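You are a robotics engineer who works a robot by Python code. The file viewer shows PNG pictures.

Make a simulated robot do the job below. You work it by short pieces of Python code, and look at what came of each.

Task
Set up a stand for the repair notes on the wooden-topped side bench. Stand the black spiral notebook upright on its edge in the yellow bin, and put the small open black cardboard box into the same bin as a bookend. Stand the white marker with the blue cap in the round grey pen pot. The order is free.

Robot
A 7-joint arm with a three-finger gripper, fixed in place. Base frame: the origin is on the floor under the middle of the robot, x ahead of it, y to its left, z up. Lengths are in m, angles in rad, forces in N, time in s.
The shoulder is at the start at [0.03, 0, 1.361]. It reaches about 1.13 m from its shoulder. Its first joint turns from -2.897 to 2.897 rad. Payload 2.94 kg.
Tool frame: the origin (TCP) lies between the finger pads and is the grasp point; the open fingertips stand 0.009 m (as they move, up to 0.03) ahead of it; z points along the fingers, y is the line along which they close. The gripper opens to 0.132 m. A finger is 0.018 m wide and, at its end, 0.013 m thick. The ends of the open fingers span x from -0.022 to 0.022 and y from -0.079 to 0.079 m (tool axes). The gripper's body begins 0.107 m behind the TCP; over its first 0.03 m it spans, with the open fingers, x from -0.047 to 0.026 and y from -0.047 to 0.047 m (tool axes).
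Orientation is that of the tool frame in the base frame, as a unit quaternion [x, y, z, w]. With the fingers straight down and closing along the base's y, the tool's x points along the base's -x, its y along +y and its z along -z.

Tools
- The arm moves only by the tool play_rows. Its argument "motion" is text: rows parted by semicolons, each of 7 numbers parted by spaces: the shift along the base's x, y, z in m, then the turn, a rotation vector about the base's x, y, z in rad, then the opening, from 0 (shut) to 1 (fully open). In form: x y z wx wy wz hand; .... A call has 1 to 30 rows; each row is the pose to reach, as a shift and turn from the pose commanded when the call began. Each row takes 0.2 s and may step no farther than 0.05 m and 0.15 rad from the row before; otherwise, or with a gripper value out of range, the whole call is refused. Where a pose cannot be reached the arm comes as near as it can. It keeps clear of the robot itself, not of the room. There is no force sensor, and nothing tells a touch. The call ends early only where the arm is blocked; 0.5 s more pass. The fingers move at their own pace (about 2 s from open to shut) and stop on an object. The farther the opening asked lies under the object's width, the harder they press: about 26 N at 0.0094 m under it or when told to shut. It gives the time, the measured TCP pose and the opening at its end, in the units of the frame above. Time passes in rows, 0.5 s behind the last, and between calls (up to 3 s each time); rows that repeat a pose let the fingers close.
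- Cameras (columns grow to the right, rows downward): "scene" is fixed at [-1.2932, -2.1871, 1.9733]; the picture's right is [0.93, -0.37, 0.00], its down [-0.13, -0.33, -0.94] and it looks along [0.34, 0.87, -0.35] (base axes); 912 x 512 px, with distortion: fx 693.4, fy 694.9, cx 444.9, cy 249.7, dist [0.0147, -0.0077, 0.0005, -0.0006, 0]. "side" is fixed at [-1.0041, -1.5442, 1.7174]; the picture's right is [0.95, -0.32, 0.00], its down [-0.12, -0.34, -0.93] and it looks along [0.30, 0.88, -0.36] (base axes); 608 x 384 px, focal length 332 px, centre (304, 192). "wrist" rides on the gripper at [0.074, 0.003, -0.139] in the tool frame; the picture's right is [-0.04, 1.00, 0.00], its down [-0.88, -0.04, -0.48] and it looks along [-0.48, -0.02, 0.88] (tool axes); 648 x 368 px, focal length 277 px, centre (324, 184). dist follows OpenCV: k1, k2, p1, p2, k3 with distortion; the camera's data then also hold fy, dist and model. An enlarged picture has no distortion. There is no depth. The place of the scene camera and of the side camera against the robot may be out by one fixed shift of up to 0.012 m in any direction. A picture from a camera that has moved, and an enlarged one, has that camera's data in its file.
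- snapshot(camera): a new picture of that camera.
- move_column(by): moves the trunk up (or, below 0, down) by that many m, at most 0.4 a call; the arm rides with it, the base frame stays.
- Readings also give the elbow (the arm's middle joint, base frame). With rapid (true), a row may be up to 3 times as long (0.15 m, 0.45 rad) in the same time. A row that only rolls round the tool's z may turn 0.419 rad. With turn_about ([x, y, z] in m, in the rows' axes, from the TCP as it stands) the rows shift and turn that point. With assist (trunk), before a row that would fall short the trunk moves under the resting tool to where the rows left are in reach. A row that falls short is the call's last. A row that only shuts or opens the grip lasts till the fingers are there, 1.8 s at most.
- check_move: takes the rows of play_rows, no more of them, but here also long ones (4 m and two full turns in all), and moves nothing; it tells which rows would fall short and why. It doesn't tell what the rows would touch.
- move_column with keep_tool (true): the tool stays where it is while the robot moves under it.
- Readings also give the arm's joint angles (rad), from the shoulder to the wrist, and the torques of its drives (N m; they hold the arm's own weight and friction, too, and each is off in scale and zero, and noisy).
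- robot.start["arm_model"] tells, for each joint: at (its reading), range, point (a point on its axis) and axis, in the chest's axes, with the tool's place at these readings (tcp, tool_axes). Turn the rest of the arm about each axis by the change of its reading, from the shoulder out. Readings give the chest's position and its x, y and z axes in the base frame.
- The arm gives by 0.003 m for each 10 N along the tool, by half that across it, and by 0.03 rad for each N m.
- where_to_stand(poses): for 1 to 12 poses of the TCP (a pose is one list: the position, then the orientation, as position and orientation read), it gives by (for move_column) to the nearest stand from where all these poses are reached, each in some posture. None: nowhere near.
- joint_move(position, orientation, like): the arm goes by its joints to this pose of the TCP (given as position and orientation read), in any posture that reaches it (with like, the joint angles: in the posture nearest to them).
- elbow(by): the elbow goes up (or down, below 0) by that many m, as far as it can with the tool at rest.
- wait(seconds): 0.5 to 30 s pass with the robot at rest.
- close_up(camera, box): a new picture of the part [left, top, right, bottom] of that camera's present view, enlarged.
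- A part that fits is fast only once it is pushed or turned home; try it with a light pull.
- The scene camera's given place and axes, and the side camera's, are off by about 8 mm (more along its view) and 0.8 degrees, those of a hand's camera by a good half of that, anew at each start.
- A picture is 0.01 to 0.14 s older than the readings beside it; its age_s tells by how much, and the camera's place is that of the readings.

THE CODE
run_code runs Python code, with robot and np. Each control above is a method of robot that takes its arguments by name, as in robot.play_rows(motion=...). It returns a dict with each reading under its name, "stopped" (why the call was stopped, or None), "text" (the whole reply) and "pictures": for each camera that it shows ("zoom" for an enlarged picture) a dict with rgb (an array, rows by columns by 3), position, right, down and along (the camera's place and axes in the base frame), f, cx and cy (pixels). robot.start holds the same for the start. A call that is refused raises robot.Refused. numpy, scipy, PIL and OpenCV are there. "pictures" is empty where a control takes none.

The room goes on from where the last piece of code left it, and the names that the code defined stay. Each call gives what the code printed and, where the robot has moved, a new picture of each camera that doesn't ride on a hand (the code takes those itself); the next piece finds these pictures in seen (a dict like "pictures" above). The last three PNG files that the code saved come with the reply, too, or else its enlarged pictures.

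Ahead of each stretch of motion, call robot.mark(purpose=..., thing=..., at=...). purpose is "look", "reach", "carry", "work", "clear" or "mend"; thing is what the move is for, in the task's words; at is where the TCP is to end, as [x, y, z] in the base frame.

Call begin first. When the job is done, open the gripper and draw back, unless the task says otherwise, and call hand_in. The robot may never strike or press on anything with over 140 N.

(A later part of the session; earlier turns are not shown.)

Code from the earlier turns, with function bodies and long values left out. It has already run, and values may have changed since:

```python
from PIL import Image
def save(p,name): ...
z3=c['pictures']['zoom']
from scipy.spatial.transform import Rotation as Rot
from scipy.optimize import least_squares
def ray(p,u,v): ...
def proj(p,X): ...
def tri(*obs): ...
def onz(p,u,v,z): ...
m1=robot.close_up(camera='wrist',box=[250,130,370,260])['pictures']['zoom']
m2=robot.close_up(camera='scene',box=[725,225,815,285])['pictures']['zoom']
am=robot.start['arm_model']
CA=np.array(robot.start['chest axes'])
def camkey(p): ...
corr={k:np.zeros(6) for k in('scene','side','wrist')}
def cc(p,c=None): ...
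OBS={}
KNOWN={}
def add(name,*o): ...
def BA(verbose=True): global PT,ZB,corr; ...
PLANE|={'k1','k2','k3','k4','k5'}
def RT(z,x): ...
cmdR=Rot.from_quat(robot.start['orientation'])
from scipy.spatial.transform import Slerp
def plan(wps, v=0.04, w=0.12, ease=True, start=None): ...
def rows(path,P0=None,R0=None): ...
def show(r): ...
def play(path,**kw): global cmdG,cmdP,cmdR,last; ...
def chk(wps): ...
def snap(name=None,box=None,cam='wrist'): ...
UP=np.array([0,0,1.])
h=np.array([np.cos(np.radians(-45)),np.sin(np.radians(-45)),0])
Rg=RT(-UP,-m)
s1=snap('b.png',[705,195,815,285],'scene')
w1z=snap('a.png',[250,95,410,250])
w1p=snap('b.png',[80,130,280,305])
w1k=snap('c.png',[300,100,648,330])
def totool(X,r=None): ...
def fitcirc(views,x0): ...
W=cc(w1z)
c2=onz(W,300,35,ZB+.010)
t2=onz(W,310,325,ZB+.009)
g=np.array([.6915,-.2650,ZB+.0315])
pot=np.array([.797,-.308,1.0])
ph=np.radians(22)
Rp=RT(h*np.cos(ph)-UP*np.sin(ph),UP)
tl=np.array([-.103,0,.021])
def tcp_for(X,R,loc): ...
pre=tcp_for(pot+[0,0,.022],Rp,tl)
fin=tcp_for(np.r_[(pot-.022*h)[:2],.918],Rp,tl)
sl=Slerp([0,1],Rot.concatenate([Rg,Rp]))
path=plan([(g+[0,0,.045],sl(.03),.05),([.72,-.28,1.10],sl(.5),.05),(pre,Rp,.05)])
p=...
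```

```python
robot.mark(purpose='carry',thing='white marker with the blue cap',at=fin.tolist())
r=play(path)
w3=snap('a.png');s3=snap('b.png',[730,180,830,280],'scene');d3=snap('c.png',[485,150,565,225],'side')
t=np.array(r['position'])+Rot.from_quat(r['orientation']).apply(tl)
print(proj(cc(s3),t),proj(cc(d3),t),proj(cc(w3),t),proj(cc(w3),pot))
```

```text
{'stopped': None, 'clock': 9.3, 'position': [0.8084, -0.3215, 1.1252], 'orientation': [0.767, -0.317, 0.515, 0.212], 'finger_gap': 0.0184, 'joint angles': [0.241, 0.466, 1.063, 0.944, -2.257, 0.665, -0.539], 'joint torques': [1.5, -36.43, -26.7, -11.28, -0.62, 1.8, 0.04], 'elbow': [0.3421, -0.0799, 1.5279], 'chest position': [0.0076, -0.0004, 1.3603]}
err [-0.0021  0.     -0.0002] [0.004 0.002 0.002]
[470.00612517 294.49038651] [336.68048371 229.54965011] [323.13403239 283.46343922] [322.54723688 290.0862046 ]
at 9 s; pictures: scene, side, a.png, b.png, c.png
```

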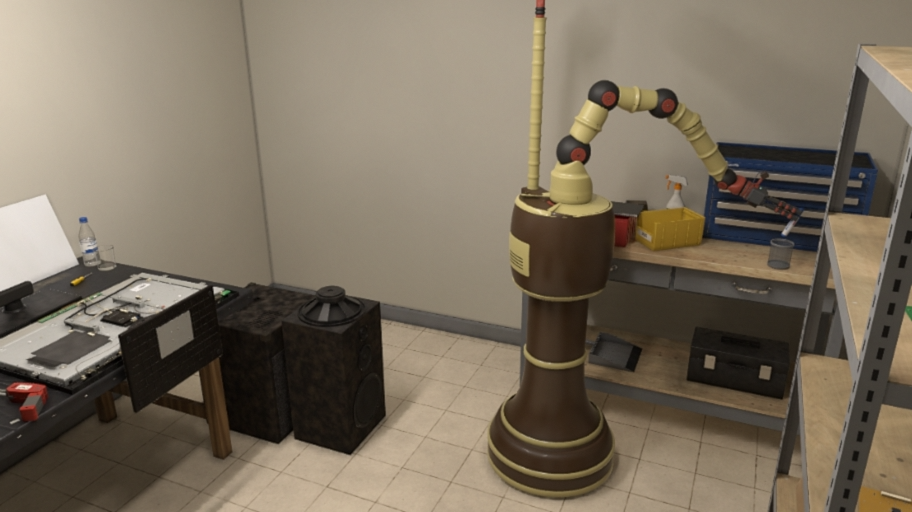

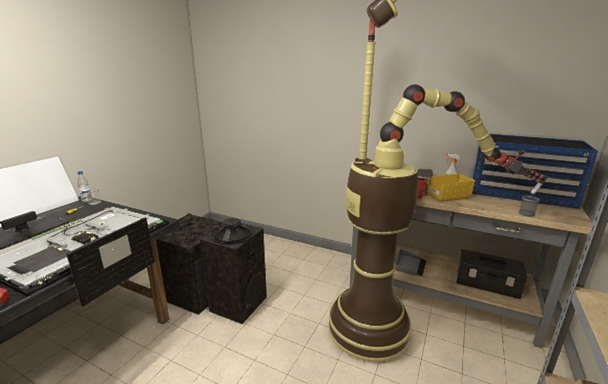

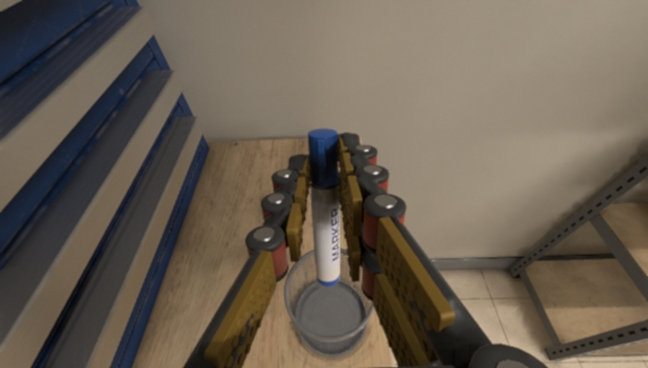

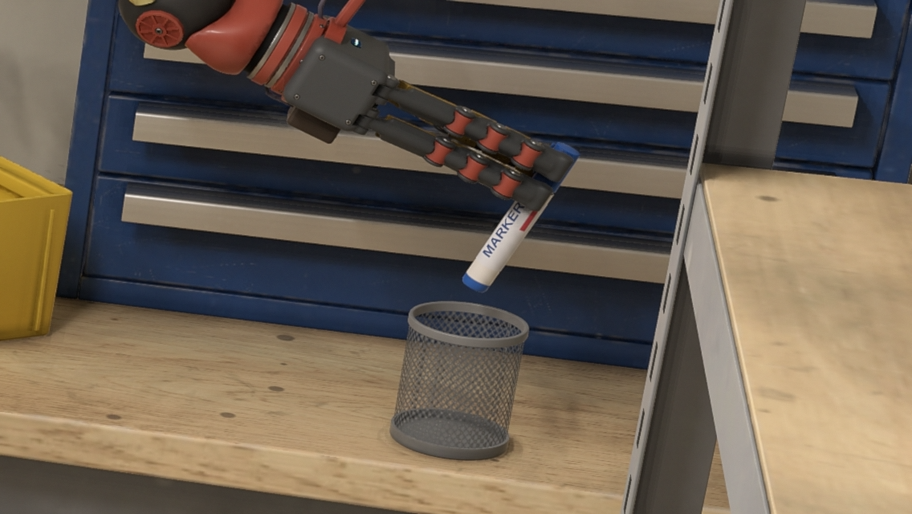

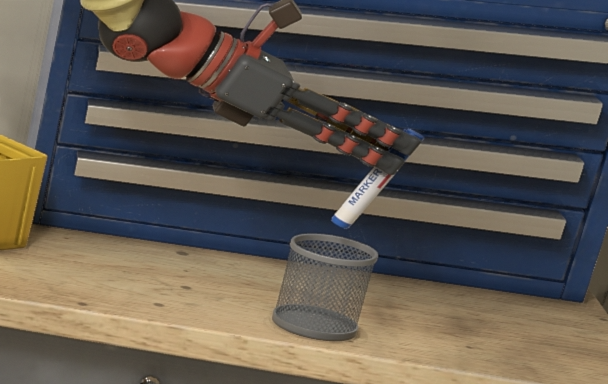

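```python
w3z=snap('a.png',[250,230,410,368])
a=np.linspace(0,2*np.pi,60)
import cv2
def overlay(p,lines,name,raw=False):
    im=np.ascontiguousarray(np.asarray(p['rgb']).astype(np.uint8)).copy();q=p if raw else cc(p)
    cols=[(255,0,0),(0,255,0),(0,255,255),(255,0,255),(255,255,255)]
    for i,L in enumerate(lines):
        uv=proj(q,np.array(L));cv2.polylines(im,[np.round(uv*16).astype(np.int32)],False,cols[i%5],1,cv2.LINE_AA,4)
    Image.fromarray(im).save(name)
circ=lambda c,r:np.stack([c[0]+r*np.cos(a),c[1]+r*np.sin(a),c[2]+0*a],1)
overlay(w3z,[circ(pot,.043)],'a.png');overlay(s3,[circ(pot,.043)],'b.png');overlay(w1p,[circ(pot,.043)],'c.png')
```

```text
at 9 s; pictures: a.png, b.png, c.png
```

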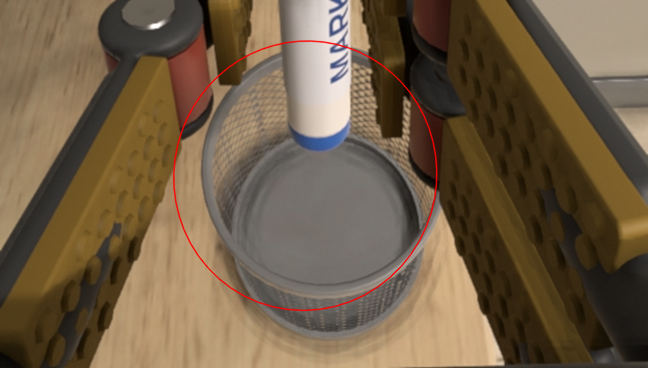

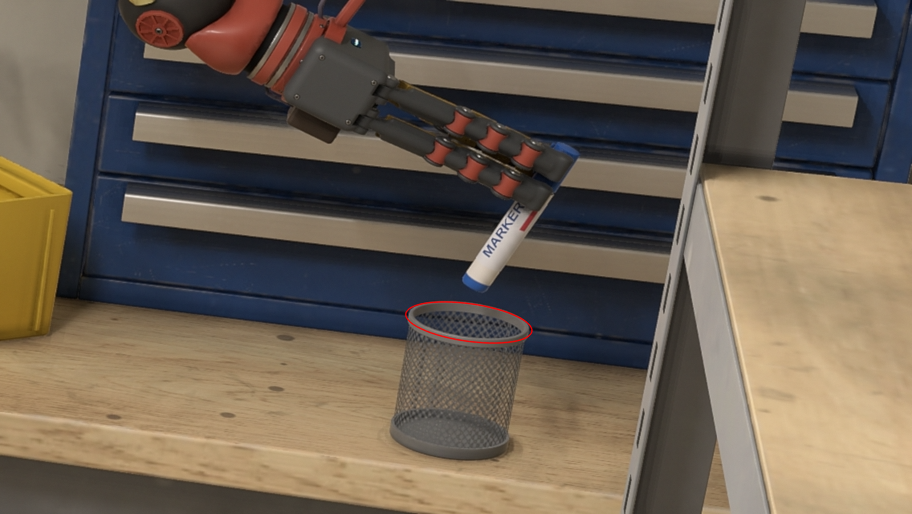

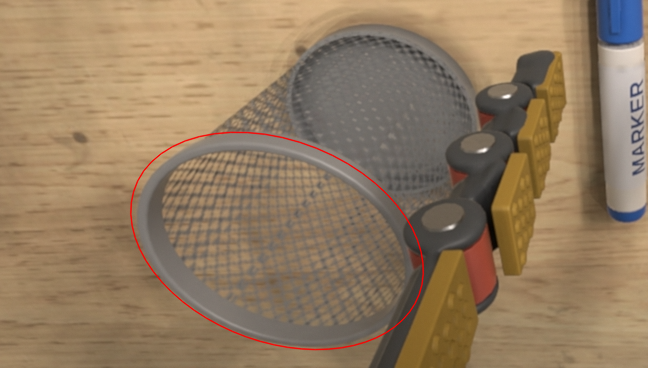

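```python
yt=Rp.apply([0,1,0]);pot2=pot+.003*yt+.001*h
fin=tcp_for(np.r_[(pot2-.019*h)[:2],.920],Rp,tl)
r=play(plan([(fin,Rp,.05)],v=.025))
w4=snap('a.png',[200,90,450,300]);s4=snap('b.png',[740,205,820,280],'scene');d4=snap('c.png',[495,165,560,225],'side')
```

```text
{'stopped': None, 'clock': 10.8, 'position': [0.7952, -0.3082, 1.0235], 'orientation': [0.767, -0.318, 0.515, 0.212], 'finger_gap': 0.0184, 'joint angles': [0.227, 0.637, 1.114, 0.841, -2.342, 0.75, -0.41], 'joint torques': [1.93, -36.11, -24.8, -11.07, -0.54, 1.94, 0.03], 'elbow': [0.3656, -0.0778, 1.4608], 'chest position': [0.0077, -0.0003, 1.3604]}
err [-0.0005  0.0027  0.0001] [0.005 0.002 0.001]
at 11 s; pictures: scene, side, a.png, b.png, c.png
```

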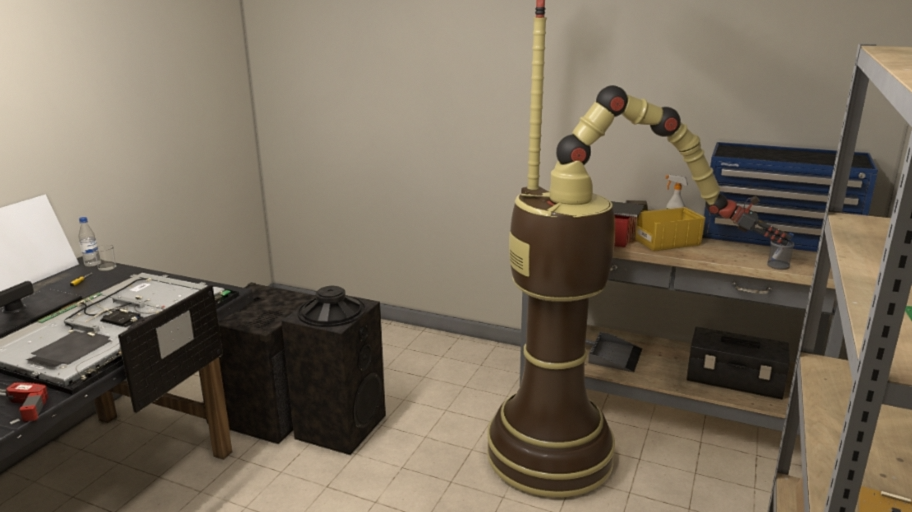

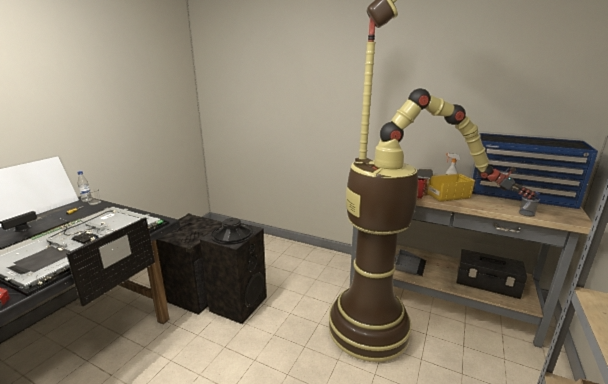

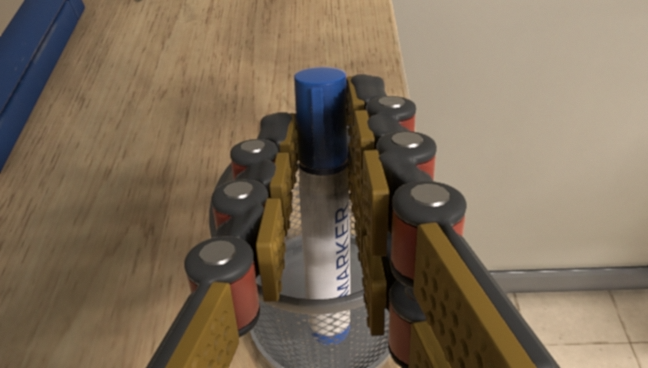

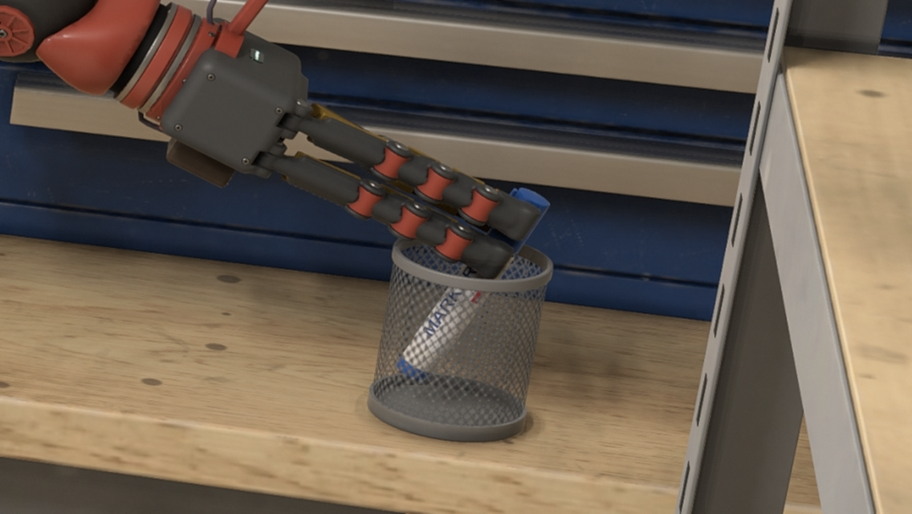

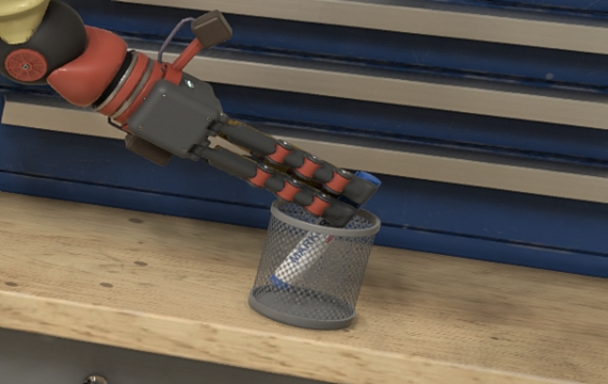

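```python
U=np.array([-1,1,0])/np.sqrt(2);V=np.array([1,1,0])/np.sqrt(2)
B=lambda u,v,z:u*U+v*V+z*UP
toB=lambda X:np.array([np.dot(X,U),np.dot(X,V),X[2]]).round(4)
back=fin-.05*h+[0,0,.055]
robot.mark(purpose='clear',thing='white marker with the blue cap',at=back.tolist())
r=play([(fin,Rp,.205)]+plan([(back,Rp,.23)],v=.025,start=(fin,Rp,.205)))
s5=snap('b.png',[740,205,820,280],'scene')
```

```text
{'stopped': None, 'clock': 12.9, 'position': [0.7588, -0.2773, 1.077], 'orientation': [0.766, -0.318, 0.517, 0.212], 'finger_gap': 0.0304, 'joint angles': [0.182, 0.412, 1.185, 1.018, -2.309, 0.784, -0.405], 'joint torques': [1.35, -33.56, -24.89, -9.96, -0.64, 2.02, 0.04], 'elbow': [0.336, -0.0559, 1.5172], 'chest position': [0.0079, 0.0002, 1.3603]}
err [-0.0015 -0.0017 -0.0014] [ 0.004 -0.002  0.001]
at 13 s; pictures: scene, side, b.png
```

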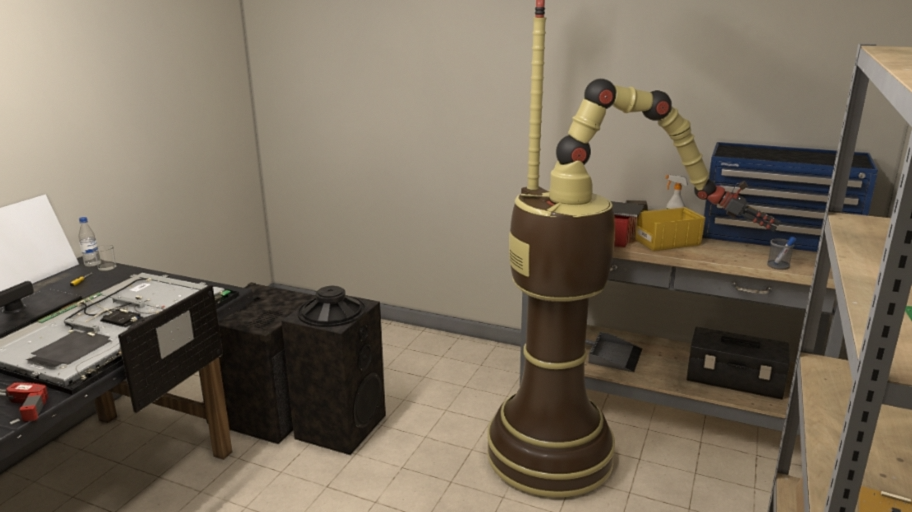

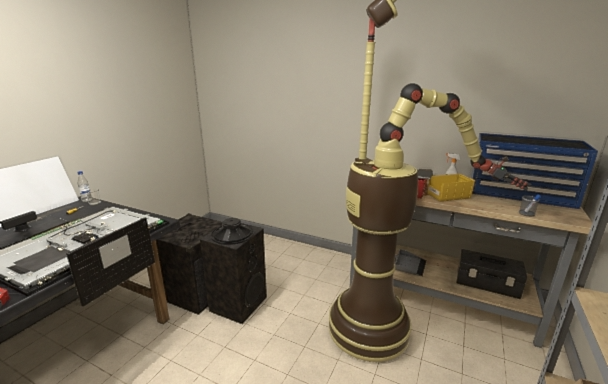

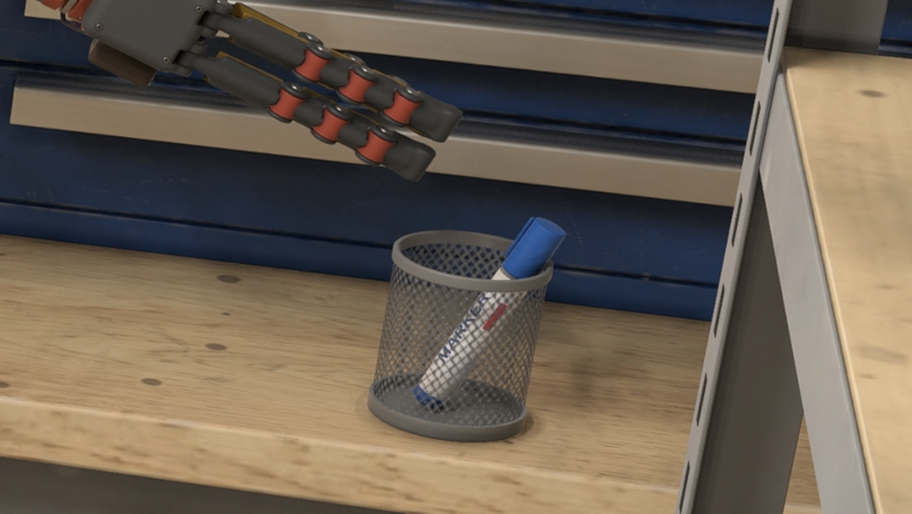

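```python
Rv=RT(-UP*np.cos(np.radians(12))+h*np.sin(np.radians(12)),h)
v1=B(-.40,.42,1.24)
path=plan([(B(-.60,.37,1.17),Slerp([0,1],Rot.concatenate([cmdR,Rv]))(.45),.7),(v1,Rv,1.)])
print(len(path),robot.check_move(motion=rows(path))['text'])
robot.mark(purpose='look',thing='yellow bin, black spiral notebook and small open black cardboard box',at=v1.tolist())
r=play(path)
w5=snap('a.png')
```

```text
10 every row is in reach
{'stopped': None, 'clock': 16.0, 'position': [0.578, 0.0145, 1.2408], 'orientation': [0.919, -0.38, 0.097, 0.041], 'finger_gap': 0.1322, 'joint angles': [-0.106, 0.19, 0.272, 1.874, -0.258, 0.684, -2.061], 'joint torques': [1.44, -25.19, -20.83, -11.28, -0.29, -0.15, 0.06], 'elbow': [0.2125, 0.0194, 1.7615], 'chest position': [0.0053, 0.0028, 1.3597]}
err [-0.0018  0.0004  0.0008] [-0.002  0.     0.001]
at 16 s; pictures: scene, side, a.png
```

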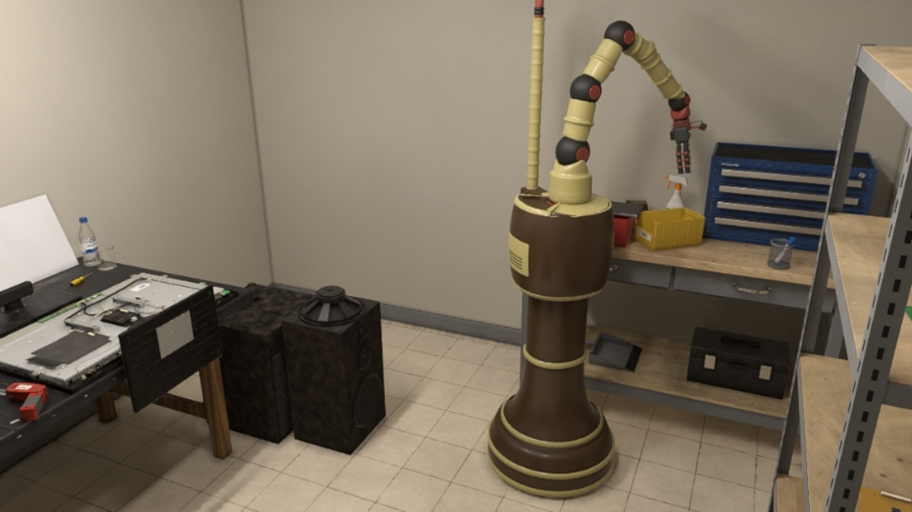

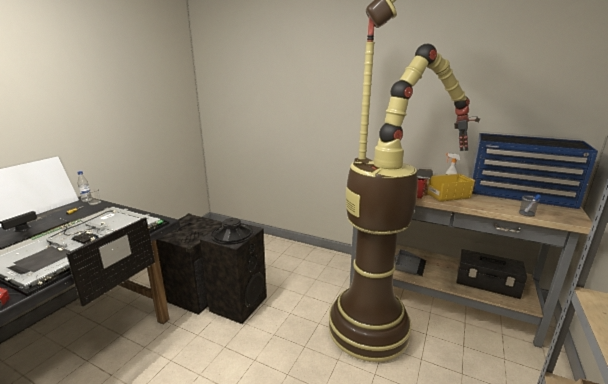

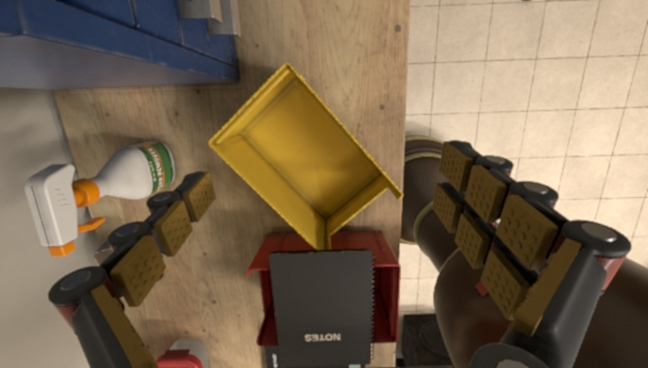

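```python
w5b=snap('a.png',[195,55,415,260]);w5n=snap('b.png',[230,220,420,368]);w5x=snap('c.png',[60,220,280,368])
for n in('box1','box2','nb1','nb2','bin_nft','bin_nbt','bin_fbt','k5','k6'): print(n,toB(PT[n]),proj(cc(w5),PT[n]).round(1),proj(cc(w5b),PT[n]).round(1),proj(cc(w5n),PT[n]).round(1))
```

```text
box1 [-0.1083  0.7846  0.9614] [131.4 297.6] [ 12.5 435.5] [-157.2  192.9]
box2 [-0.1992  0.813   0.9606] [103.8 254.2] [-37.1 357.6] [-225.9   85. ]
nb1 [-0.2283  0.5159  1.0326] [261.  256.6] [245.  361.9] [164.9  90.9]
nb2 [-0.2288  0.357   1.0334] [369.9 253.4] [440.5 356.2] [435.6  83. ]
bin_nft [-0.3062  0.3128  1.0271] [401.6 200.8] [497.4 261.7] [514.4 -47.9]
bin_nbt [-0.4869  0.4629  1.0274] [284.   64.8] [286.3  17.6] [ 222.1 -385.9]
bin_fbt [-0.3921  0.5774  1.0234] [204.2 145.4] [143.  162.4] [  23.7 -185.4]
k5 [-0.4288  0.3225  0.9025] [379.7 108. ] [458.1  95.1] [ 460.  -278.5]
k6 [-0.5471  0.3006  0.9025] [395.2  29.7] [485.9 -45.4] [ 498.5 -473.2]
at 16 s; pictures: a.png, b.png, c.png
```

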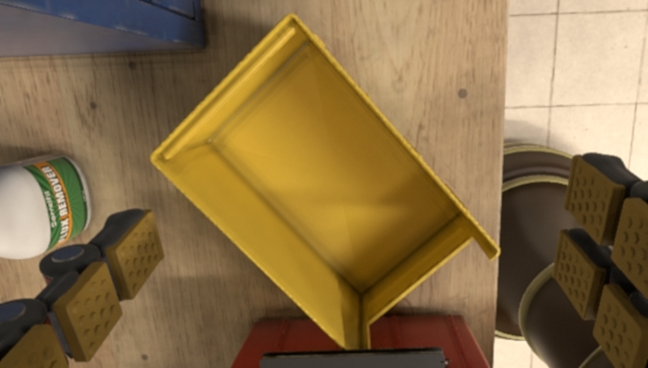

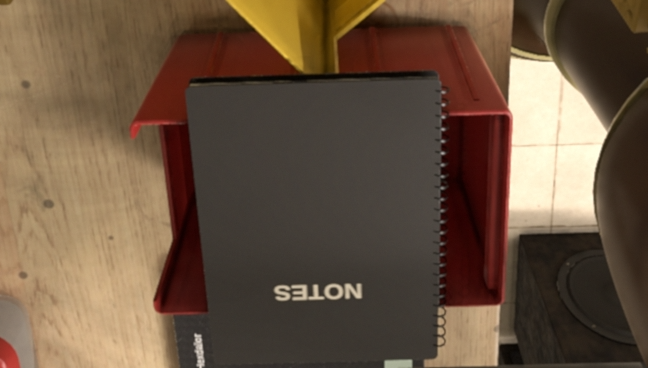

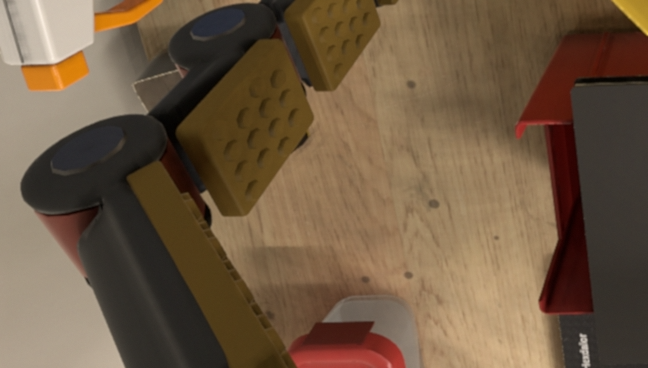

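```python
add('k5',(w5b,462,93));add('bin_nft',(w5b,498,254));add('bin_nbt',(w5b,293,13));add('bin_fbt',(w5b,150,159));add('nb1',(w5n,188,85));add('nb2',(w5n,440,80))
BA()
W=cc(w5n)
for nm,uv,z in(('nb rb',(188,85),1.037),('nb rf',(440,80),1.037),('nb lf',(436,358),1.037),('nb lb',(211,362),1.037),('spiral',(447,100),1.032),('red rb',(133,126),1.023),('red rf',(511,112),1.023),('red lf',(504,305),1.023),('red lb',(155,312),1.023),('red rb bot',(182,32),.903),('red rf bot',(466,26),.903)):
    X=onz(W,*uv,z);print(nm,X,toB(X))
W=cc(w5b)
for nm,uv,z in(('nbt',(293,13),1.023),('fbt',(150,159),1.023),('nft',(498,254),1.023),('fft',(357,358),1.023),('floor fb',(212,142),.906),('floor nb',(311,42),.906),('floor ff',(360,291),.906),('lip n',(474,236),.96),('lip f',(368,322),.96),('rail f',(166,158),1.015),('rail n',(298,27),1.015)):
    X=onz(W,*uv,z);print(nm,X,toB(X))
```

```text
scene [-0.0184 -0.0134  0.0016 -0.0048  0.0045 -0.0007]
side [ 0.0016  0.0073 -0.0052 -0.0008  0.0046  0.0005]
wrist [-0.0046  0.0004 -0.0052  0.0015 -0.0015 -0.0011]
ZB 0.9044
J2 [ 3.3100e-02 -4.0000e-04  1.3614e+00] [1.0, 0.9]
J3 [ 0.059  -0.0121  1.5842] [1.0, 1.2]
J4 [ 0.2119 -0.0811  1.7358] [0.3, 1.0]
J6 [ 0.5491 -0.2295  1.544 ] [1.2, 1.3]
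k1 [ 0.6836 -0.2066  0.9044] [0.5, 0.8, 0.5, 0.6]
k2 [ 0.7573 -0.1775  0.9044] [1.1, 0.5, 0.8, 0.1]
k4 [ 0.8454 -0.093   0.9044] [0.3, 1.1, 0.0, 0.5]
k3 [ 0.8011 -0.1381  0.9044] [0.5, 0.1, 0.5]
k5 [ 0.532  -0.0774  0.9042] [0.8, 1.4, 0.8, 1.0, 1.2]
cap [ 0.6782 -0.2829  0.9135] [0.9, 3.1, 1.0]
rim [ 0.797  -0.3099  1.0021] [2.0, 2.4, 1.1]
bin_nft [0.4408 0.0031 1.027 ] [2.2, 1.3, 2.5]
bin_fbt [0.6842 0.1272 1.0261] [2.0, 1.1, 0.7, 0.4]
bin_nbt [ 0.6711 -0.0203  1.0296] [0.2, 0.2, 0.1]
bin_nbb [ 0.672  -0.0162  0.9063] [1.7, 2.1, 7.1, 1.9]
bin_nfb [4.455e-01 9.000e-04 9.057e-01] [1.3, 0.9, 0.3]
nb1 [0.5199 0.1917 1.0368] [0.6, 0.7, 0.5]
nb2 [0.4146 0.0888 1.0348] [2.7, 0.9, 0.6]
box1 [0.6286 0.4711 0.9642] [0.7, 0.5]
box2 [0.7134 0.4277 0.9633] [0.4, 0.3]
spray [0.7144 0.3091 1.1209] [0.0, 0.0]
k6 [ 0.6004 -0.1764  0.9043] [0.1, 0.5, 0.9]
nb rb [0.5201 0.1913 1.037 ] [-0.2325  0.503   1.037 ]
nb rf [0.4156 0.0884 1.037 ] [-0.2314  0.3564  1.037 ]
nb lf [0.2675 0.236  1.037 ] [-0.0223  0.356   1.037 ]
nb lb [0.3742 0.3421 1.037 ] [-0.0227  0.5065  1.037 ]
spiral [0.4002 0.0964 1.032 ] [-0.2148  0.3511  1.032 ]
red rb [0.5232 0.245  1.023 ] [-0.1967  0.5432  1.023 ]
red rf [0.3606 0.0783 1.023 ] [-0.1996  0.3103  1.023 ]
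red lf [0.2541 0.1822 1.023 ] [-0.0508  0.3085  1.023 ]
red lb [0.4213 0.349  1.023 ] [-0.0511  0.5447  1.023 ]
red rb bot [0.5211 0.2378 0.903 ] [-0.2003  0.5366  0.903 ]
red rf bot [0.3629 0.082  0.903 ] [-0.1986  0.3146  0.903 ]
nbt [ 0.6723 -0.0203  1.023 ] [-0.4897  0.461   1.023 ]
fbt [0.6846 0.1282 1.023 ] [-0.3934  0.5747  1.023 ]
nft [0.4405 0.0019 1.023 ] [-0.3101  0.3128  1.023 ]
fft [0.4582 0.1451 1.023 ] [-0.2214  0.4266  1.023 ]
floor fb [0.6751 0.1203 0.906 ] [-0.3923  0.5624  0.906 ]
floor nb [ 0.665  -0.0135  0.906 ] [-0.4798  0.4607  0.906 ]
floor ff [0.4635 0.1363 0.906 ] [-0.2314  0.4241  0.906 ]
lip n [0.4408 0.0087 0.96  ] [-0.3055  0.3178  0.96  ]
lip f [0.4518 0.1373 0.96  ] [-0.2224  0.4166  0.96  ]
rail f [0.6778 0.1225 1.015 ] [-0.3927  0.5659  1.015 ]
rail n [ 0.6652 -0.0159  1.015 ] [-0.4816  0.4591  1.015 ]
at 16 s; pictures: none, as the robot has not moved
```

```python
Rv2=RT(-UP,-V)
v2=B(-.06,.43,1.23)
path=plan([(v2,Rv2,1.)])
print(len(path),robot.check_move(motion=rows(path))['text'])
robot.mark(purpose='look',thing='black spiral notebook and small open black cardboard box',at=v2.tolist())
r=play(path)
w6=snap('a.png')
```

```text
14 every row is in reach
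{'stopped': None, 'clock': 19.2, 'position': [0.3443, 0.2623, 1.2297], 'orientation': [-0.38, 0.925, -0.002, -0.002], 'finger_gap': 0.1322, 'joint angles': [-0.695, -0.037, 0.361, 2.098, -0.002, 0.719, -0.086], 'joint torques': [1.01, -17.72, -18.45, -10.39, 0.08, 0.09, 0.14], 'elbow': [0.1102, 0.067, 1.7825], 'chest position': [0.0043, 0.0037, 1.3599]}
err [-0.0022  0.0007 -0.0003] [-0.005  0.002 -0.006]
at 19 s; pictures: scene, side, a.png
```

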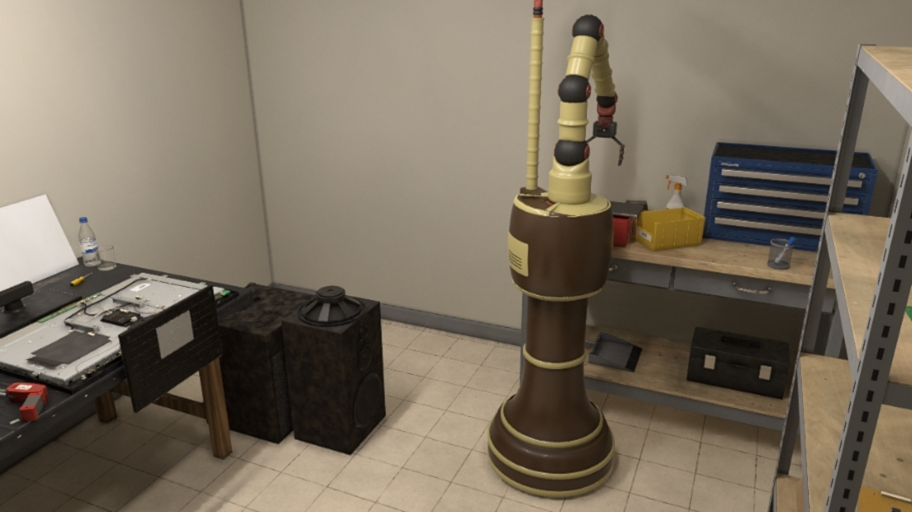

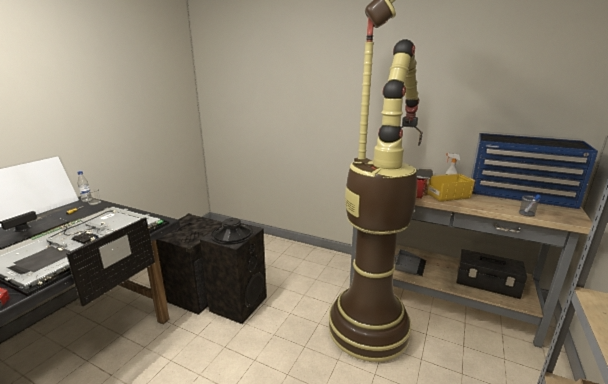

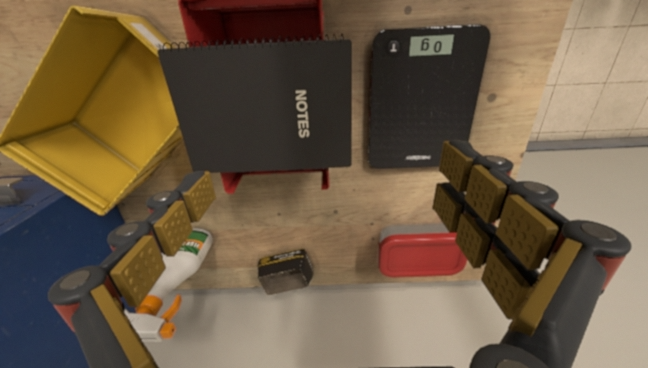

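```python
w6x=snap('a.png',[235,235,335,305]);w6n=snap('b.png',[150,0,390,200]);w6b=snap('c.png',[0,0,220,225])
for n in('box1','box2','nb1','nb2','bin_nft','bin_nbt','bin_fbt'): print(n,toB(PT[n]),proj(cc(w6x),PT[n]).round(1),proj(cc(w6n),PT[n]).round(1),proj(cc(w6b),PT[n]).round(1))
```

```text
box1 [-0.1114  0.7776  0.9642] [427.7 206.7] [388.  504.8] [498.4 448.6]
box2 [-0.202   0.8069  0.9633] [205.2 265.5] [310.1 525.3] [429.1 466.9]
nb1 [-0.232   0.5032  1.0368] [-151.7 -346.8] [185.2 311.1] [318.1 276.4]
nb2 [-0.2304  0.356   1.0348] [-330.6 -999.4] [122.5  82.6] [262.5  73.4]
bin_nft [-0.3095  0.3139  1.027 ] [ -773.4 -1219.3] [-32.4   5.7] [124.7   5. ]
bin_nbt [-0.4888  0.4602  1.0296] [-1214.3  -476.5] [-186.8  265.7] [-12.5 236.1]
bin_fbt [-0.3938  0.5737  1.0261] [-632.1 -116.4] [ 17.  391.7] [168.7 348.1]
at 19 s; pictures: a.png, b.png, c.png
```

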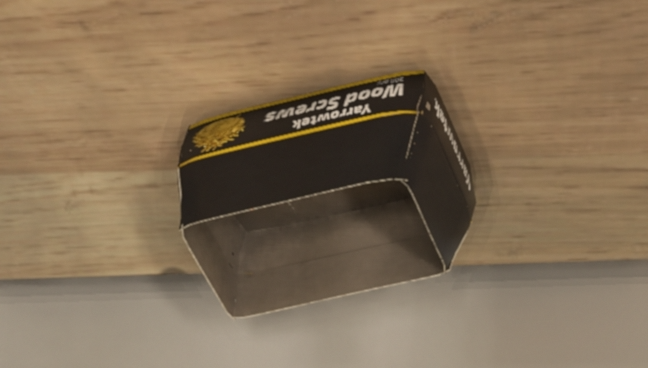

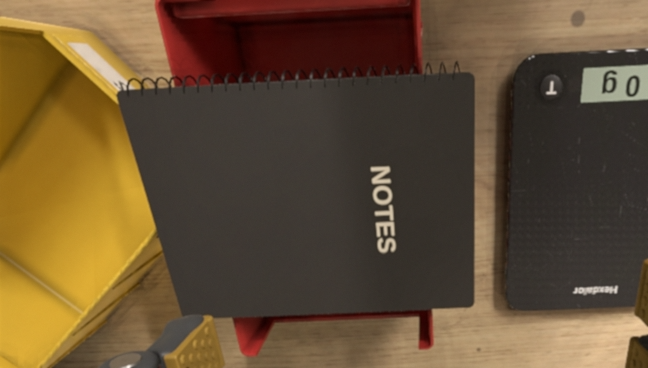

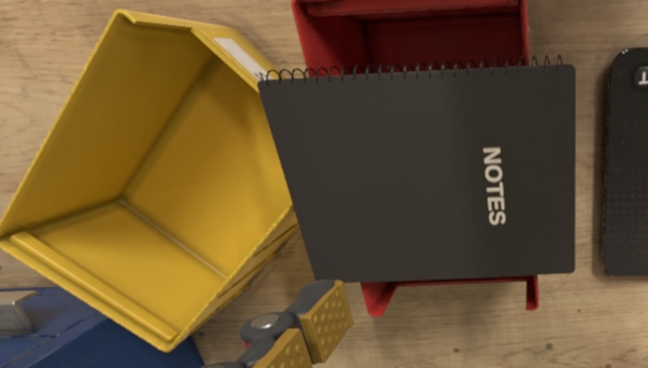

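```python
def pkey(p): return tuple(np.round(p['position'],3))
pcorr={}
def cc(p,c=None,pc=None):
    k=camkey(p);c=(corr if c is None else c)[k]
    if k=='wrist': c=c+(pcorr if pc is None else pc).get(pkey(p),0)
    R=np.stack([p['right'],p['down'],p['along']],1).astype(float)
    Uu,_,Vt=np.linalg.svd(R);R=Uu@Vt
    R2=R@Rot.from_rotvec(c[:3]).as_matrix()
    q=dict(p);q['position']=np.array(p['position'])+R@c[3:];q['right'],q['down'],q['along']=R2.T
    return q
def BA(verbose=True):
    global corr,PT,ZB,pcorr
    names=list(OBS);keys=sorted({pkey(p) for n in names for p,_,_ in OBS[n] if camkey(p)=='wrist'});nk=len(keys)
    X0=[KNOWN[n][0] if n in KNOWN else tri(*[(cc(p),u,v) for p,u,v in OBS[n]])[0] for n in names]
    x0=np.r_[corr['scene'],corr['side'],corr['wrist'],0.903,np.zeros(6*nk),np.ravel(X0)]
    def un(x): return {'scene':x[:6],'side':x[6:12],'wrist':x[12:18]},dict(zip(keys,x[19:19+6*nk].reshape(-1,6))),x[19+6*nk:].reshape(-1,3)
    def res(x,ret=False):
        c,pc,X=un(x);r=[];cache={};rep={}
        for k,sr,st in(('scene',.014,.010),('side',.014,.010),('wrist',.006,.003)):
            r+=list(c[k][:3]/sr)+list(c[k][3:]/st)
        for k in keys: r+=list(pc[k][:3]/.002)+list(pc[k][3:]/.001)
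        for n,Xi in zip(names,X):
            if n in KNOWN: r+=list((Xi-KNOWN[n][0])/KNOWN[n][1])
            if n in PLANE: r.append((Xi[2]-x[18])/.0005)
            for p,u,v in OBS[n]:
                if id(p) not in cache: cache[id(p)]=cc(p,c,pc)
                e=proj(cache[id(p)],Xi)-[u,v]
                s=max(1.5,p['f']*(0.002 if camkey(p)=='wrist' else 0.0006))
                r+=list(e/s); rep.setdefault(n,[]).append(round(float(np.linalg.norm(e)),1))
        return rep if ret else np.array(r)
    s=least_squares(res,x0,loss='soft_l1',f_scale=2.,x_scale=0.01,max_nfev=40)
    corr,pcorr,X=un(s.x);ZB=s.x[18];PT=dict(zip(names,X));rep=res(s.x,True)
    for k in corr: print(k,corr[k].round(4))
    print('ZB',round(ZB,4))
    if verbose:
        for n in names: print(n,PT[n].round(4),toB(PT[n]),rep[n])
add('box1',(w6x,450,268));add('box2',(w6x,233,318));add('nb1',(w6n,182,318));add('nb2',(w6n,118,91));add('bin_nft',(w6b,116,9));add('bin_fbt',(w6b,167,353))
add('nb3',(w6n,475,72),(w5n,437,359));add('nb4',(w6n,474,307),(w5n,210,363))
add('red_lb',(w6n,431,349),(w5n,155,312));add('red_rb',(w6n,245,356),(w5n,131,128))
add('floor_nb',(w6b,122,200),(w5b,311,42));add('floor_fb',(w6b,225,279),(w5b,212,142),(z3,393,268))
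BA()
W=cc(w6x)
for nm,uv,z in(('top fr',(181,228),.965),('top fl',(406,180),.965),('top bl',(450,268),.965),('top br',(233,318),.965),('bot fr',(189,127),ZB),('bot fl',(425,70),ZB),('bot bl',(476,205),ZB),('wall',(0,280),ZB),('wall',(647,259),ZB)):
    X=onz(W,*uv,z);print(nm,X,toB(X))
W=cc(w6n)
for nm,uv,z in(('red left edge f',(423,40),1.026),('red left edge b',(433,330),1.026),('scale',(508,300),.925),('scale',(513,70),.925)):
    X=onz(W,*uv,z);print(nm,X,toB(X))
```

```text
scene [-0.018  -0.011   0.0048 -0.0105  0.0031  0.0028]
side [ 0.0016  0.0075 -0.0027 -0.0008  0.0027  0.0008]
wrist [-0.003  -0.0003  0.0004  0.0015 -0.0022 -0.0004]
ZB 0.9037
J2 [ 3.390e-02 -7.000e-04  1.362e+00] [-0.0245  0.0235  1.362 ] [1.1, 0.9]
J3 [ 0.06   -0.0127  1.5846] [-0.0514  0.0335  1.5846] [1.1, 1.3]
J4 [ 0.213  -0.0819  1.7358] [-0.2085  0.0927  1.7358] [0.3, 1.3]
J6 [ 0.5498 -0.2305  1.5434] [-0.5517  0.2258  1.5434] [1.0, 1.2]
k1 [ 0.683  -0.2074  0.9038] [-0.6296  0.3363  0.9038] [0.3, 0.9, 0.5, 0.5]
k2 [ 0.7564 -0.1789  0.9038] [-0.6613  0.4084  0.9038] [1.1, 0.3, 0.8, 0.3]
k4 [ 0.8447 -0.0947  0.9037] [-0.6643  0.5303  0.9037] [0.2, 0.8, 0.4, 0.6]
k3 [ 0.8003 -0.1397  0.9037] [-0.6647  0.4671  0.9037] [0.7, 0.2, 0.6]
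k5 [ 0.532  -0.0775  0.9036] [-0.431   0.3214  0.9036] [0.6, 1.1, 0.5, 0.7, 0.8]
cap [ 0.6773 -0.2837  0.9127] [-0.6795  0.2783  0.9127] [0.5, 3.0, 0.9]
rim [ 0.7959 -0.3114  1.0012] [-0.783   0.3426  1.0012] [2.3, 2.4, 1.3]
bin_nft [0.4418 0.0022 1.0276] [-0.3108  0.314   1.0276] [2.9, 2.0, 2.3, 1.2]
bin_fbt [0.6858 0.127  1.0249] [-0.3952  0.5748  1.0249] [2.1, 1.4, 0.5, 0.8, 0.4]
bin_nbt [ 0.6718 -0.0209  1.0288] [-0.4898  0.4602  1.0288] [0.2, 0.4, 0.3]
bin_nbb [ 0.6721 -0.017   0.9055] [-0.4873  0.4632  0.9055] [1.6, 1.9, 6.8, 1.5]
bin_nfb [0.4461 0.0013 0.9054] [-0.3146  0.3164  0.9054] [1.2, 0.9, 0.4]
nb1 [0.5221 0.1921 1.0363] [-0.2333  0.505   1.0363] [0.7, 1.2, 1.1, 1.1]
nb2 [0.4166 0.0896 1.0346] [-0.2312  0.3579  1.0346] [3.0, 0.4, 0.9, 0.8]
box1 [0.6576 0.5062 0.9506] [-0.1071  0.8229  0.9506] [0.9, 0.8, 0.2]
box2 [0.7403 0.4584 0.9508] [-0.1994  0.8476  0.9508] [0.7, 0.8, 0.5]
spray [0.7241 0.3175 1.1173] [-0.2875  0.7365  1.1173] [0.1, 0.1]
k6 [ 0.5998 -0.1769  0.9037] [-0.5492  0.2991  0.9037] [0.2, 0.5, 0.6]
nb3 [0.2692 0.2378 1.0364] [-0.0222  0.3586  1.0364] [0.5, 0.7]
nb4 [0.3763 0.344  1.0353] [-0.0228  0.5094  1.0353] [1.5, 1.3]
red_lb [0.4257 0.3473 1.0246] [-0.0554  0.5466  1.0246] [0.7, 0.5]
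red_rb [0.5264 0.2443 1.0262] [-0.1995  0.545   1.0262] [0.3, 0.2]
floor_nb [ 0.6668 -0.0135  0.9028] [-0.4811  0.462   0.9028] [1.1, 1.1]
floor_fb [0.6745 0.1128 0.9194] [-0.3972  0.5567  0.9194] [5.2, 2.6, 1.3]
top fr [0.6975 0.4051 0.965 ] [-0.2068  0.7797  0.965 ]
top fl [0.6202 0.4532 0.965 ] [-0.1181  0.759   0.965 ]
top bl [0.6447 0.4961 0.965 ] [-0.1051  0.8067  0.965 ]
top br [0.7246 0.4501 0.965 ] [-0.1941  0.8306  0.965 ]
bot fr [0.7092 0.4019 0.9037] [-0.2173  0.7857  0.9037]
bot fl [0.6181 0.4559 0.9037] [-0.1147  0.7594  0.9037]
bot bl [0.6619 0.5221 0.9037] [-0.0989  0.8372  0.9037]
wall [0.842  0.3927 0.9037] [-0.3177  0.8731  0.9037]
wall [0.6356 0.6012 0.9037] [-0.0243  0.8745  0.9037]
red left edge f [0.2774 0.205  1.026 ] [-0.0512  0.3411  1.026 ]
red left edge b [0.4124 0.3372 1.026 ] [-0.0532  0.53    1.026 ]
scale [0.3784 0.405  0.925 ] [0.0188 0.5539 0.925 ]
scale [0.2431 0.2672 0.925 ] [0.017  0.3608 0.925 ]
at 19 s; pictures: none, as the robot has not moved
```

```python
Rn=RT(-U,-V);print(Rn.as_matrix().round(3))
gn=B(-.0155,.432,1.032);pn=B(.04,.432,1.034)
sl=Slerp([0,1],Rot.concatenate([cmdR,Rn]))
path=plan([(B(.035,.432,1.12),sl(.62),.45),(pn,Rn,.30)])
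print(len(path),robot.check_move(motion=rows(path+[(gn,Rn,.3)]))['text'])
for p,R,g_ in path: print(toB(p),toB(p+R.apply([0,-.03-g_*.05,.03])),toB(p+R.apply([0,.03+g_*.05,.03])),round(g_,2))
print(PT['bin_fbt']-PT['bin_nbt'],PT['bin_nbt']-PT['bin_nft'])
```

```text
[[-0.707  0.     0.707]
 [-0.707 -0.    -0.707]
 [ 0.    -1.     0.   ]]
14 would fall short: row 12, 13, 14, 15 (row 12: the arm would meet the robot's body; short by 0.018 m and 0.122 rad; another posture of the arm reaches the last pose; with assist the robot looks for a place from which the rows are in reach)
[-0.0536  0.4301  1.226 ] [-0.1337  0.4301  1.1994] [0.0238 0.4301 1.1928] 0.98
[-0.0368  0.4305  1.2147] [-0.1161  0.4305  1.1969] [0.0331 0.4305 1.1733] 0.91
[-0.0197  0.4309  1.2017] [-0.0972  0.4309  1.193 ] [0.0411 0.4309 1.1528] 0.84
[-0.0043  0.4312  1.188 ] [-0.079   0.4312  1.1877] [0.0466 0.4312 1.1333] 0.77
[0.0091 0.4315 1.1738] [-0.062   0.4315  1.181 ] [0.0497 0.4315 1.1149] 0.7
[0.0201 0.4317 1.159 ] [-0.0468  0.4317  1.1729] [0.0502 0.4317 1.0976] 0.63
[0.0284 0.4319 1.1437] [-0.0337  0.4319  1.1634] [0.0481 0.4319 1.0816] 0.56
[0.0336 0.432  1.128 ] [-0.0233  0.432   1.1525] [0.0432 0.432  1.0667] 0.49
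[0.0359 0.432  1.1118] [-0.0163  0.432   1.1411] [0.0364 0.432  1.0521] 0.43
[0.0375 0.432  1.0948] [-0.01    0.432   1.1288] [0.0298 0.432  1.0368] 0.4
[0.0387 0.432  1.0768] [-0.0036  0.432   1.1151] [0.0235 0.432  1.0218] 0.37
[0.0396 0.432  1.0581] [0.0026 0.432  1.0998] [0.0173 0.432  1.007 ] 0.34
[0.04   0.432  1.0405] [0.0081 0.432  1.0847] [0.0119 0.432  0.9938] 0.31
[0.04  0.432 1.034] [0.01  0.432 1.079] [0.01  0.432 0.989] 0.3
[ 0.01407135  0.14795115 -0.00392572] [ 0.22998588 -0.02317713  0.00117653]
at 19 s; pictures: scene, side
```

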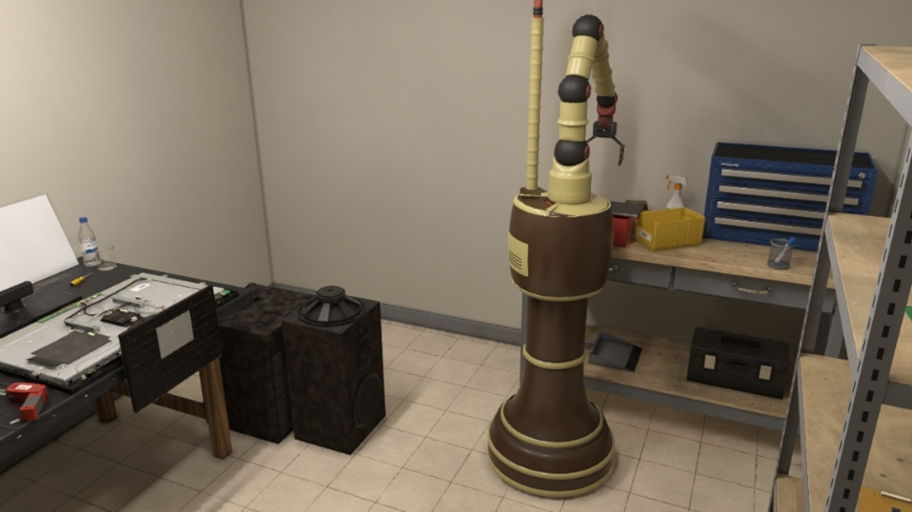

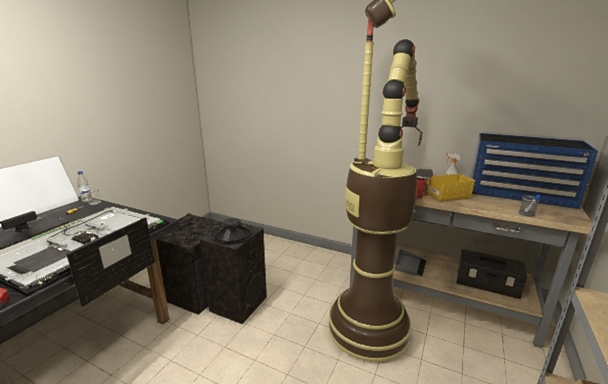

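```python
q0=np.array(am['at']);AP=np.array(am['point']);AX=np.array(am['axis']);RNG=np.array(am['range'])
def FK(q,Cp=None):
    Cp=np.array(last['chest position']) if Cp is None else Cp
    R=np.eye(3);t=np.zeros(3);pts=[]
    for i in range(7):
        pts.append(R@AP[i]+t)
        Ri=Rot.from_rotvec(AX[i]/np.linalg.norm(AX[i])*(q[i]-q0[i])).as_matrix()
        t=R@(AP[i]-Ri@AP[i])+t;R=R@Ri
    return (R@np.array(am['tcp'])+t)@CA+Cp,Rot.from_matrix(CA.T@R@np.array(am['tool_axes']).T),np.array(pts)@CA+Cp
def IK(P,R,qs,Cp=None,fix=None):
    def res(q):
        p,r_,_=FK(q,Cp);e=np.r_[(p-P)*100,(r_*R.inv()).as_rotvec()*30,(q-qs)*.05]
        return np.r_[e,(q[2]-fix)*10] if fix is not None else e
    s=least_squares(res,np.clip(qs,RNG[:,0]+1e-3,RNG[:,1]-1e-3),bounds=(RNG[:,0],RNG[:,1]));return s.x,np.linalg.norm(s.fun[:6])
q=np.array(last['joint angles']);print(FK(q)[0],last['position'])
for p,R,_ in path+[(gn,Rn,0)]:
    q,e=IK(p,R,q);print(q.round(2),round(e,3),FK(q)[2][3].round(3))
for f in(0.3,.8,1.2,1.6):
    qq,e=IK(gn,Rn,q,fix=f);print(f,qq.round(2),round(e,3),FK(qq)[2][3].round(3))
print(robot.where_to_stand(poses=[list(pn)+list(Rn.as_quat()),list(gn)+list(Rn.as_quat())])['text'])
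for yaw in(0,8,15,25):
  for pit in (0,8):
    Rx=Rot.from_rotvec(UP*np.radians(yaw))*RT(-U*np.cos(np.radians(pit))-UP*np.sin(np.radians(pit)),-V)
    s_=Slerp([0,1],Rot.concatenate([cmdR,Rx]))
    pp=plan([(B(.035,.432,1.12),s_(.62),.45),(pn,Rx,.30)])
    print(yaw,pit,len(pp),robot.check_move(motion=rows(pp+[(gn,Rx,.3)]))['text'])
```

```text
[0.34047165 0.26416214 1.23203213] [0.3443, 0.2623, 1.2297]
[-0.72 -0.03  0.37  2.09 -0.06  0.7  -0.01] 0.0 [0.11  0.076 1.781]
[-0.84 -0.02  0.4   2.09 -0.25  0.7   0.25] 0.0 [0.107 0.092 1.777]
[-0.96  0.01  0.44  2.06 -0.43  0.73  0.51] 0.0 [0.107 0.117 1.768]
[-1.07  0.05  0.48  2.02 -0.57  0.79  0.73] 0.0 [0.107 0.147 1.755]
[-1.16  0.12  0.52  1.97 -0.67  0.87  0.9 ] 0.0 [0.105 0.182 1.738]
[-1.24  0.2   0.54  1.91 -0.74  0.96  1.04] 0.0 [0.101 0.219 1.717]
[-1.31  0.29  0.57  1.85 -0.78  1.05  1.14] 0.0 [0.096 0.256 1.69 ]
[-1.36  0.39  0.58  1.79 -0.82  1.15  1.22] 0.0 [0.091 0.291 1.66 ]
[-1.39  0.49  0.6   1.72 -0.84  1.24  1.28] 0.0 [0.086 0.323 1.625]
[-1.42  0.6   0.6   1.65 -0.86  1.34  1.34] 0.0 [0.082 0.351 1.586]
[-1.44  0.72  0.61  1.57 -0.88  1.44  1.38] 0.0 [0.078 0.376 1.542]
[-1.45  0.84  0.6   1.49 -0.89  1.54  1.41] 0.0 [0.075 0.396 1.496]
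[-1.46  0.96  0.59  1.41 -0.9   1.64  1.43] 0.0 [0.075 0.41  1.451]
[-1.46  1.01  0.59  1.38 -0.91  1.68  1.44] 0.0 [0.075 0.413 1.434]
[-1.37  0.97  0.63  1.44 -0.99  1.63  1.49] 0.0 [0.11  0.403 1.439]
0.3 [-1.37  1.14  0.3   1.66 -0.99  1.59  1.54] 0.0 [0.115 0.426 1.443]
0.8 [-1.37  0.89  0.8   1.31 -0.99  1.65  1.45] 0.0 [0.107 0.387 1.435]
1.2 [-1.37  0.7   1.2   0.98 -1.    1.71  1.35] 0.0 [0.097 0.34  1.42 ]
1.6 [-1.37  0.56  1.6   0.56 -1.03  1.8   1.21] 0.0 [0.085 0.28  1.391]
by: None
0 0 14 would fall short: row 12, 13, 14, 15 (row 12: the arm would meet the robot's body; short by 0.018 m and 0.122 rad; another posture of the arm reaches the last pose; with assist the robot looks for a place from which the rows are in reach)
0 8 12 would fall short: row 11, 12, 13 (row 11: the arm would meet the robot's body; short by 0.018 m and 0.105 rad; another posture of the arm reaches the last pose; with assist the robot looks for a place from which the rows are in reach)
8 0 14 would fall short: row 10, 11, 12, 13, 14, 15 (row 10: the arm would meet the robot's body; short by 0.007 m and 0.052 rad; another posture of the arm reaches the last pose; with assist the robot looks for a place from which the rows are in reach)
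8 8 12 would fall short: row 9, 10, 11, 12, 13 (row 9: the arm would meet the robot's body; short by 0.009 m and 0.052 rad; another posture of the arm reaches the last pose; with assist the robot looks for a place from which the rows are in reach)
15 0 14 would fall short: row 10, 11, 12, 13, 14, 15 (row 10: the arm would meet the robot's body; short by 0.016 m and 0.122 rad; another posture of the arm reaches the last pose; with assist the robot looks for a place from which the rows are in reach)
15 8 13 would fall short: row 10, 11, 12, 13, 14 (row 10: the arm would meet the robot's body; short by 0.018 m and 0.122 rad; another posture of the arm reaches the last pose; with assist the robot looks for a place from which the rows are in reach)
25 0 14 would fall short: row 9, 10, 11, 12, 13, 14, 15 (row 9: the arm would meet the robot's body; short by 0.009 m and 0.07 rad; the last pose is in reach with the trunk moved by -0.4 m; with assist the robot looks for a place from which the rows are in reach)
25 8 13 would fall short: row 9, 10, 11, 12, 13, 14 (row 9: the arm would meet the robot's body; short by 0.012 m and 0.087 rad; the last pose is in reach with the trunk moved by -0.35 m; with assist the robot looks for a place from which the rows are in reach)
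at 19 s; pictures: scene, side
```

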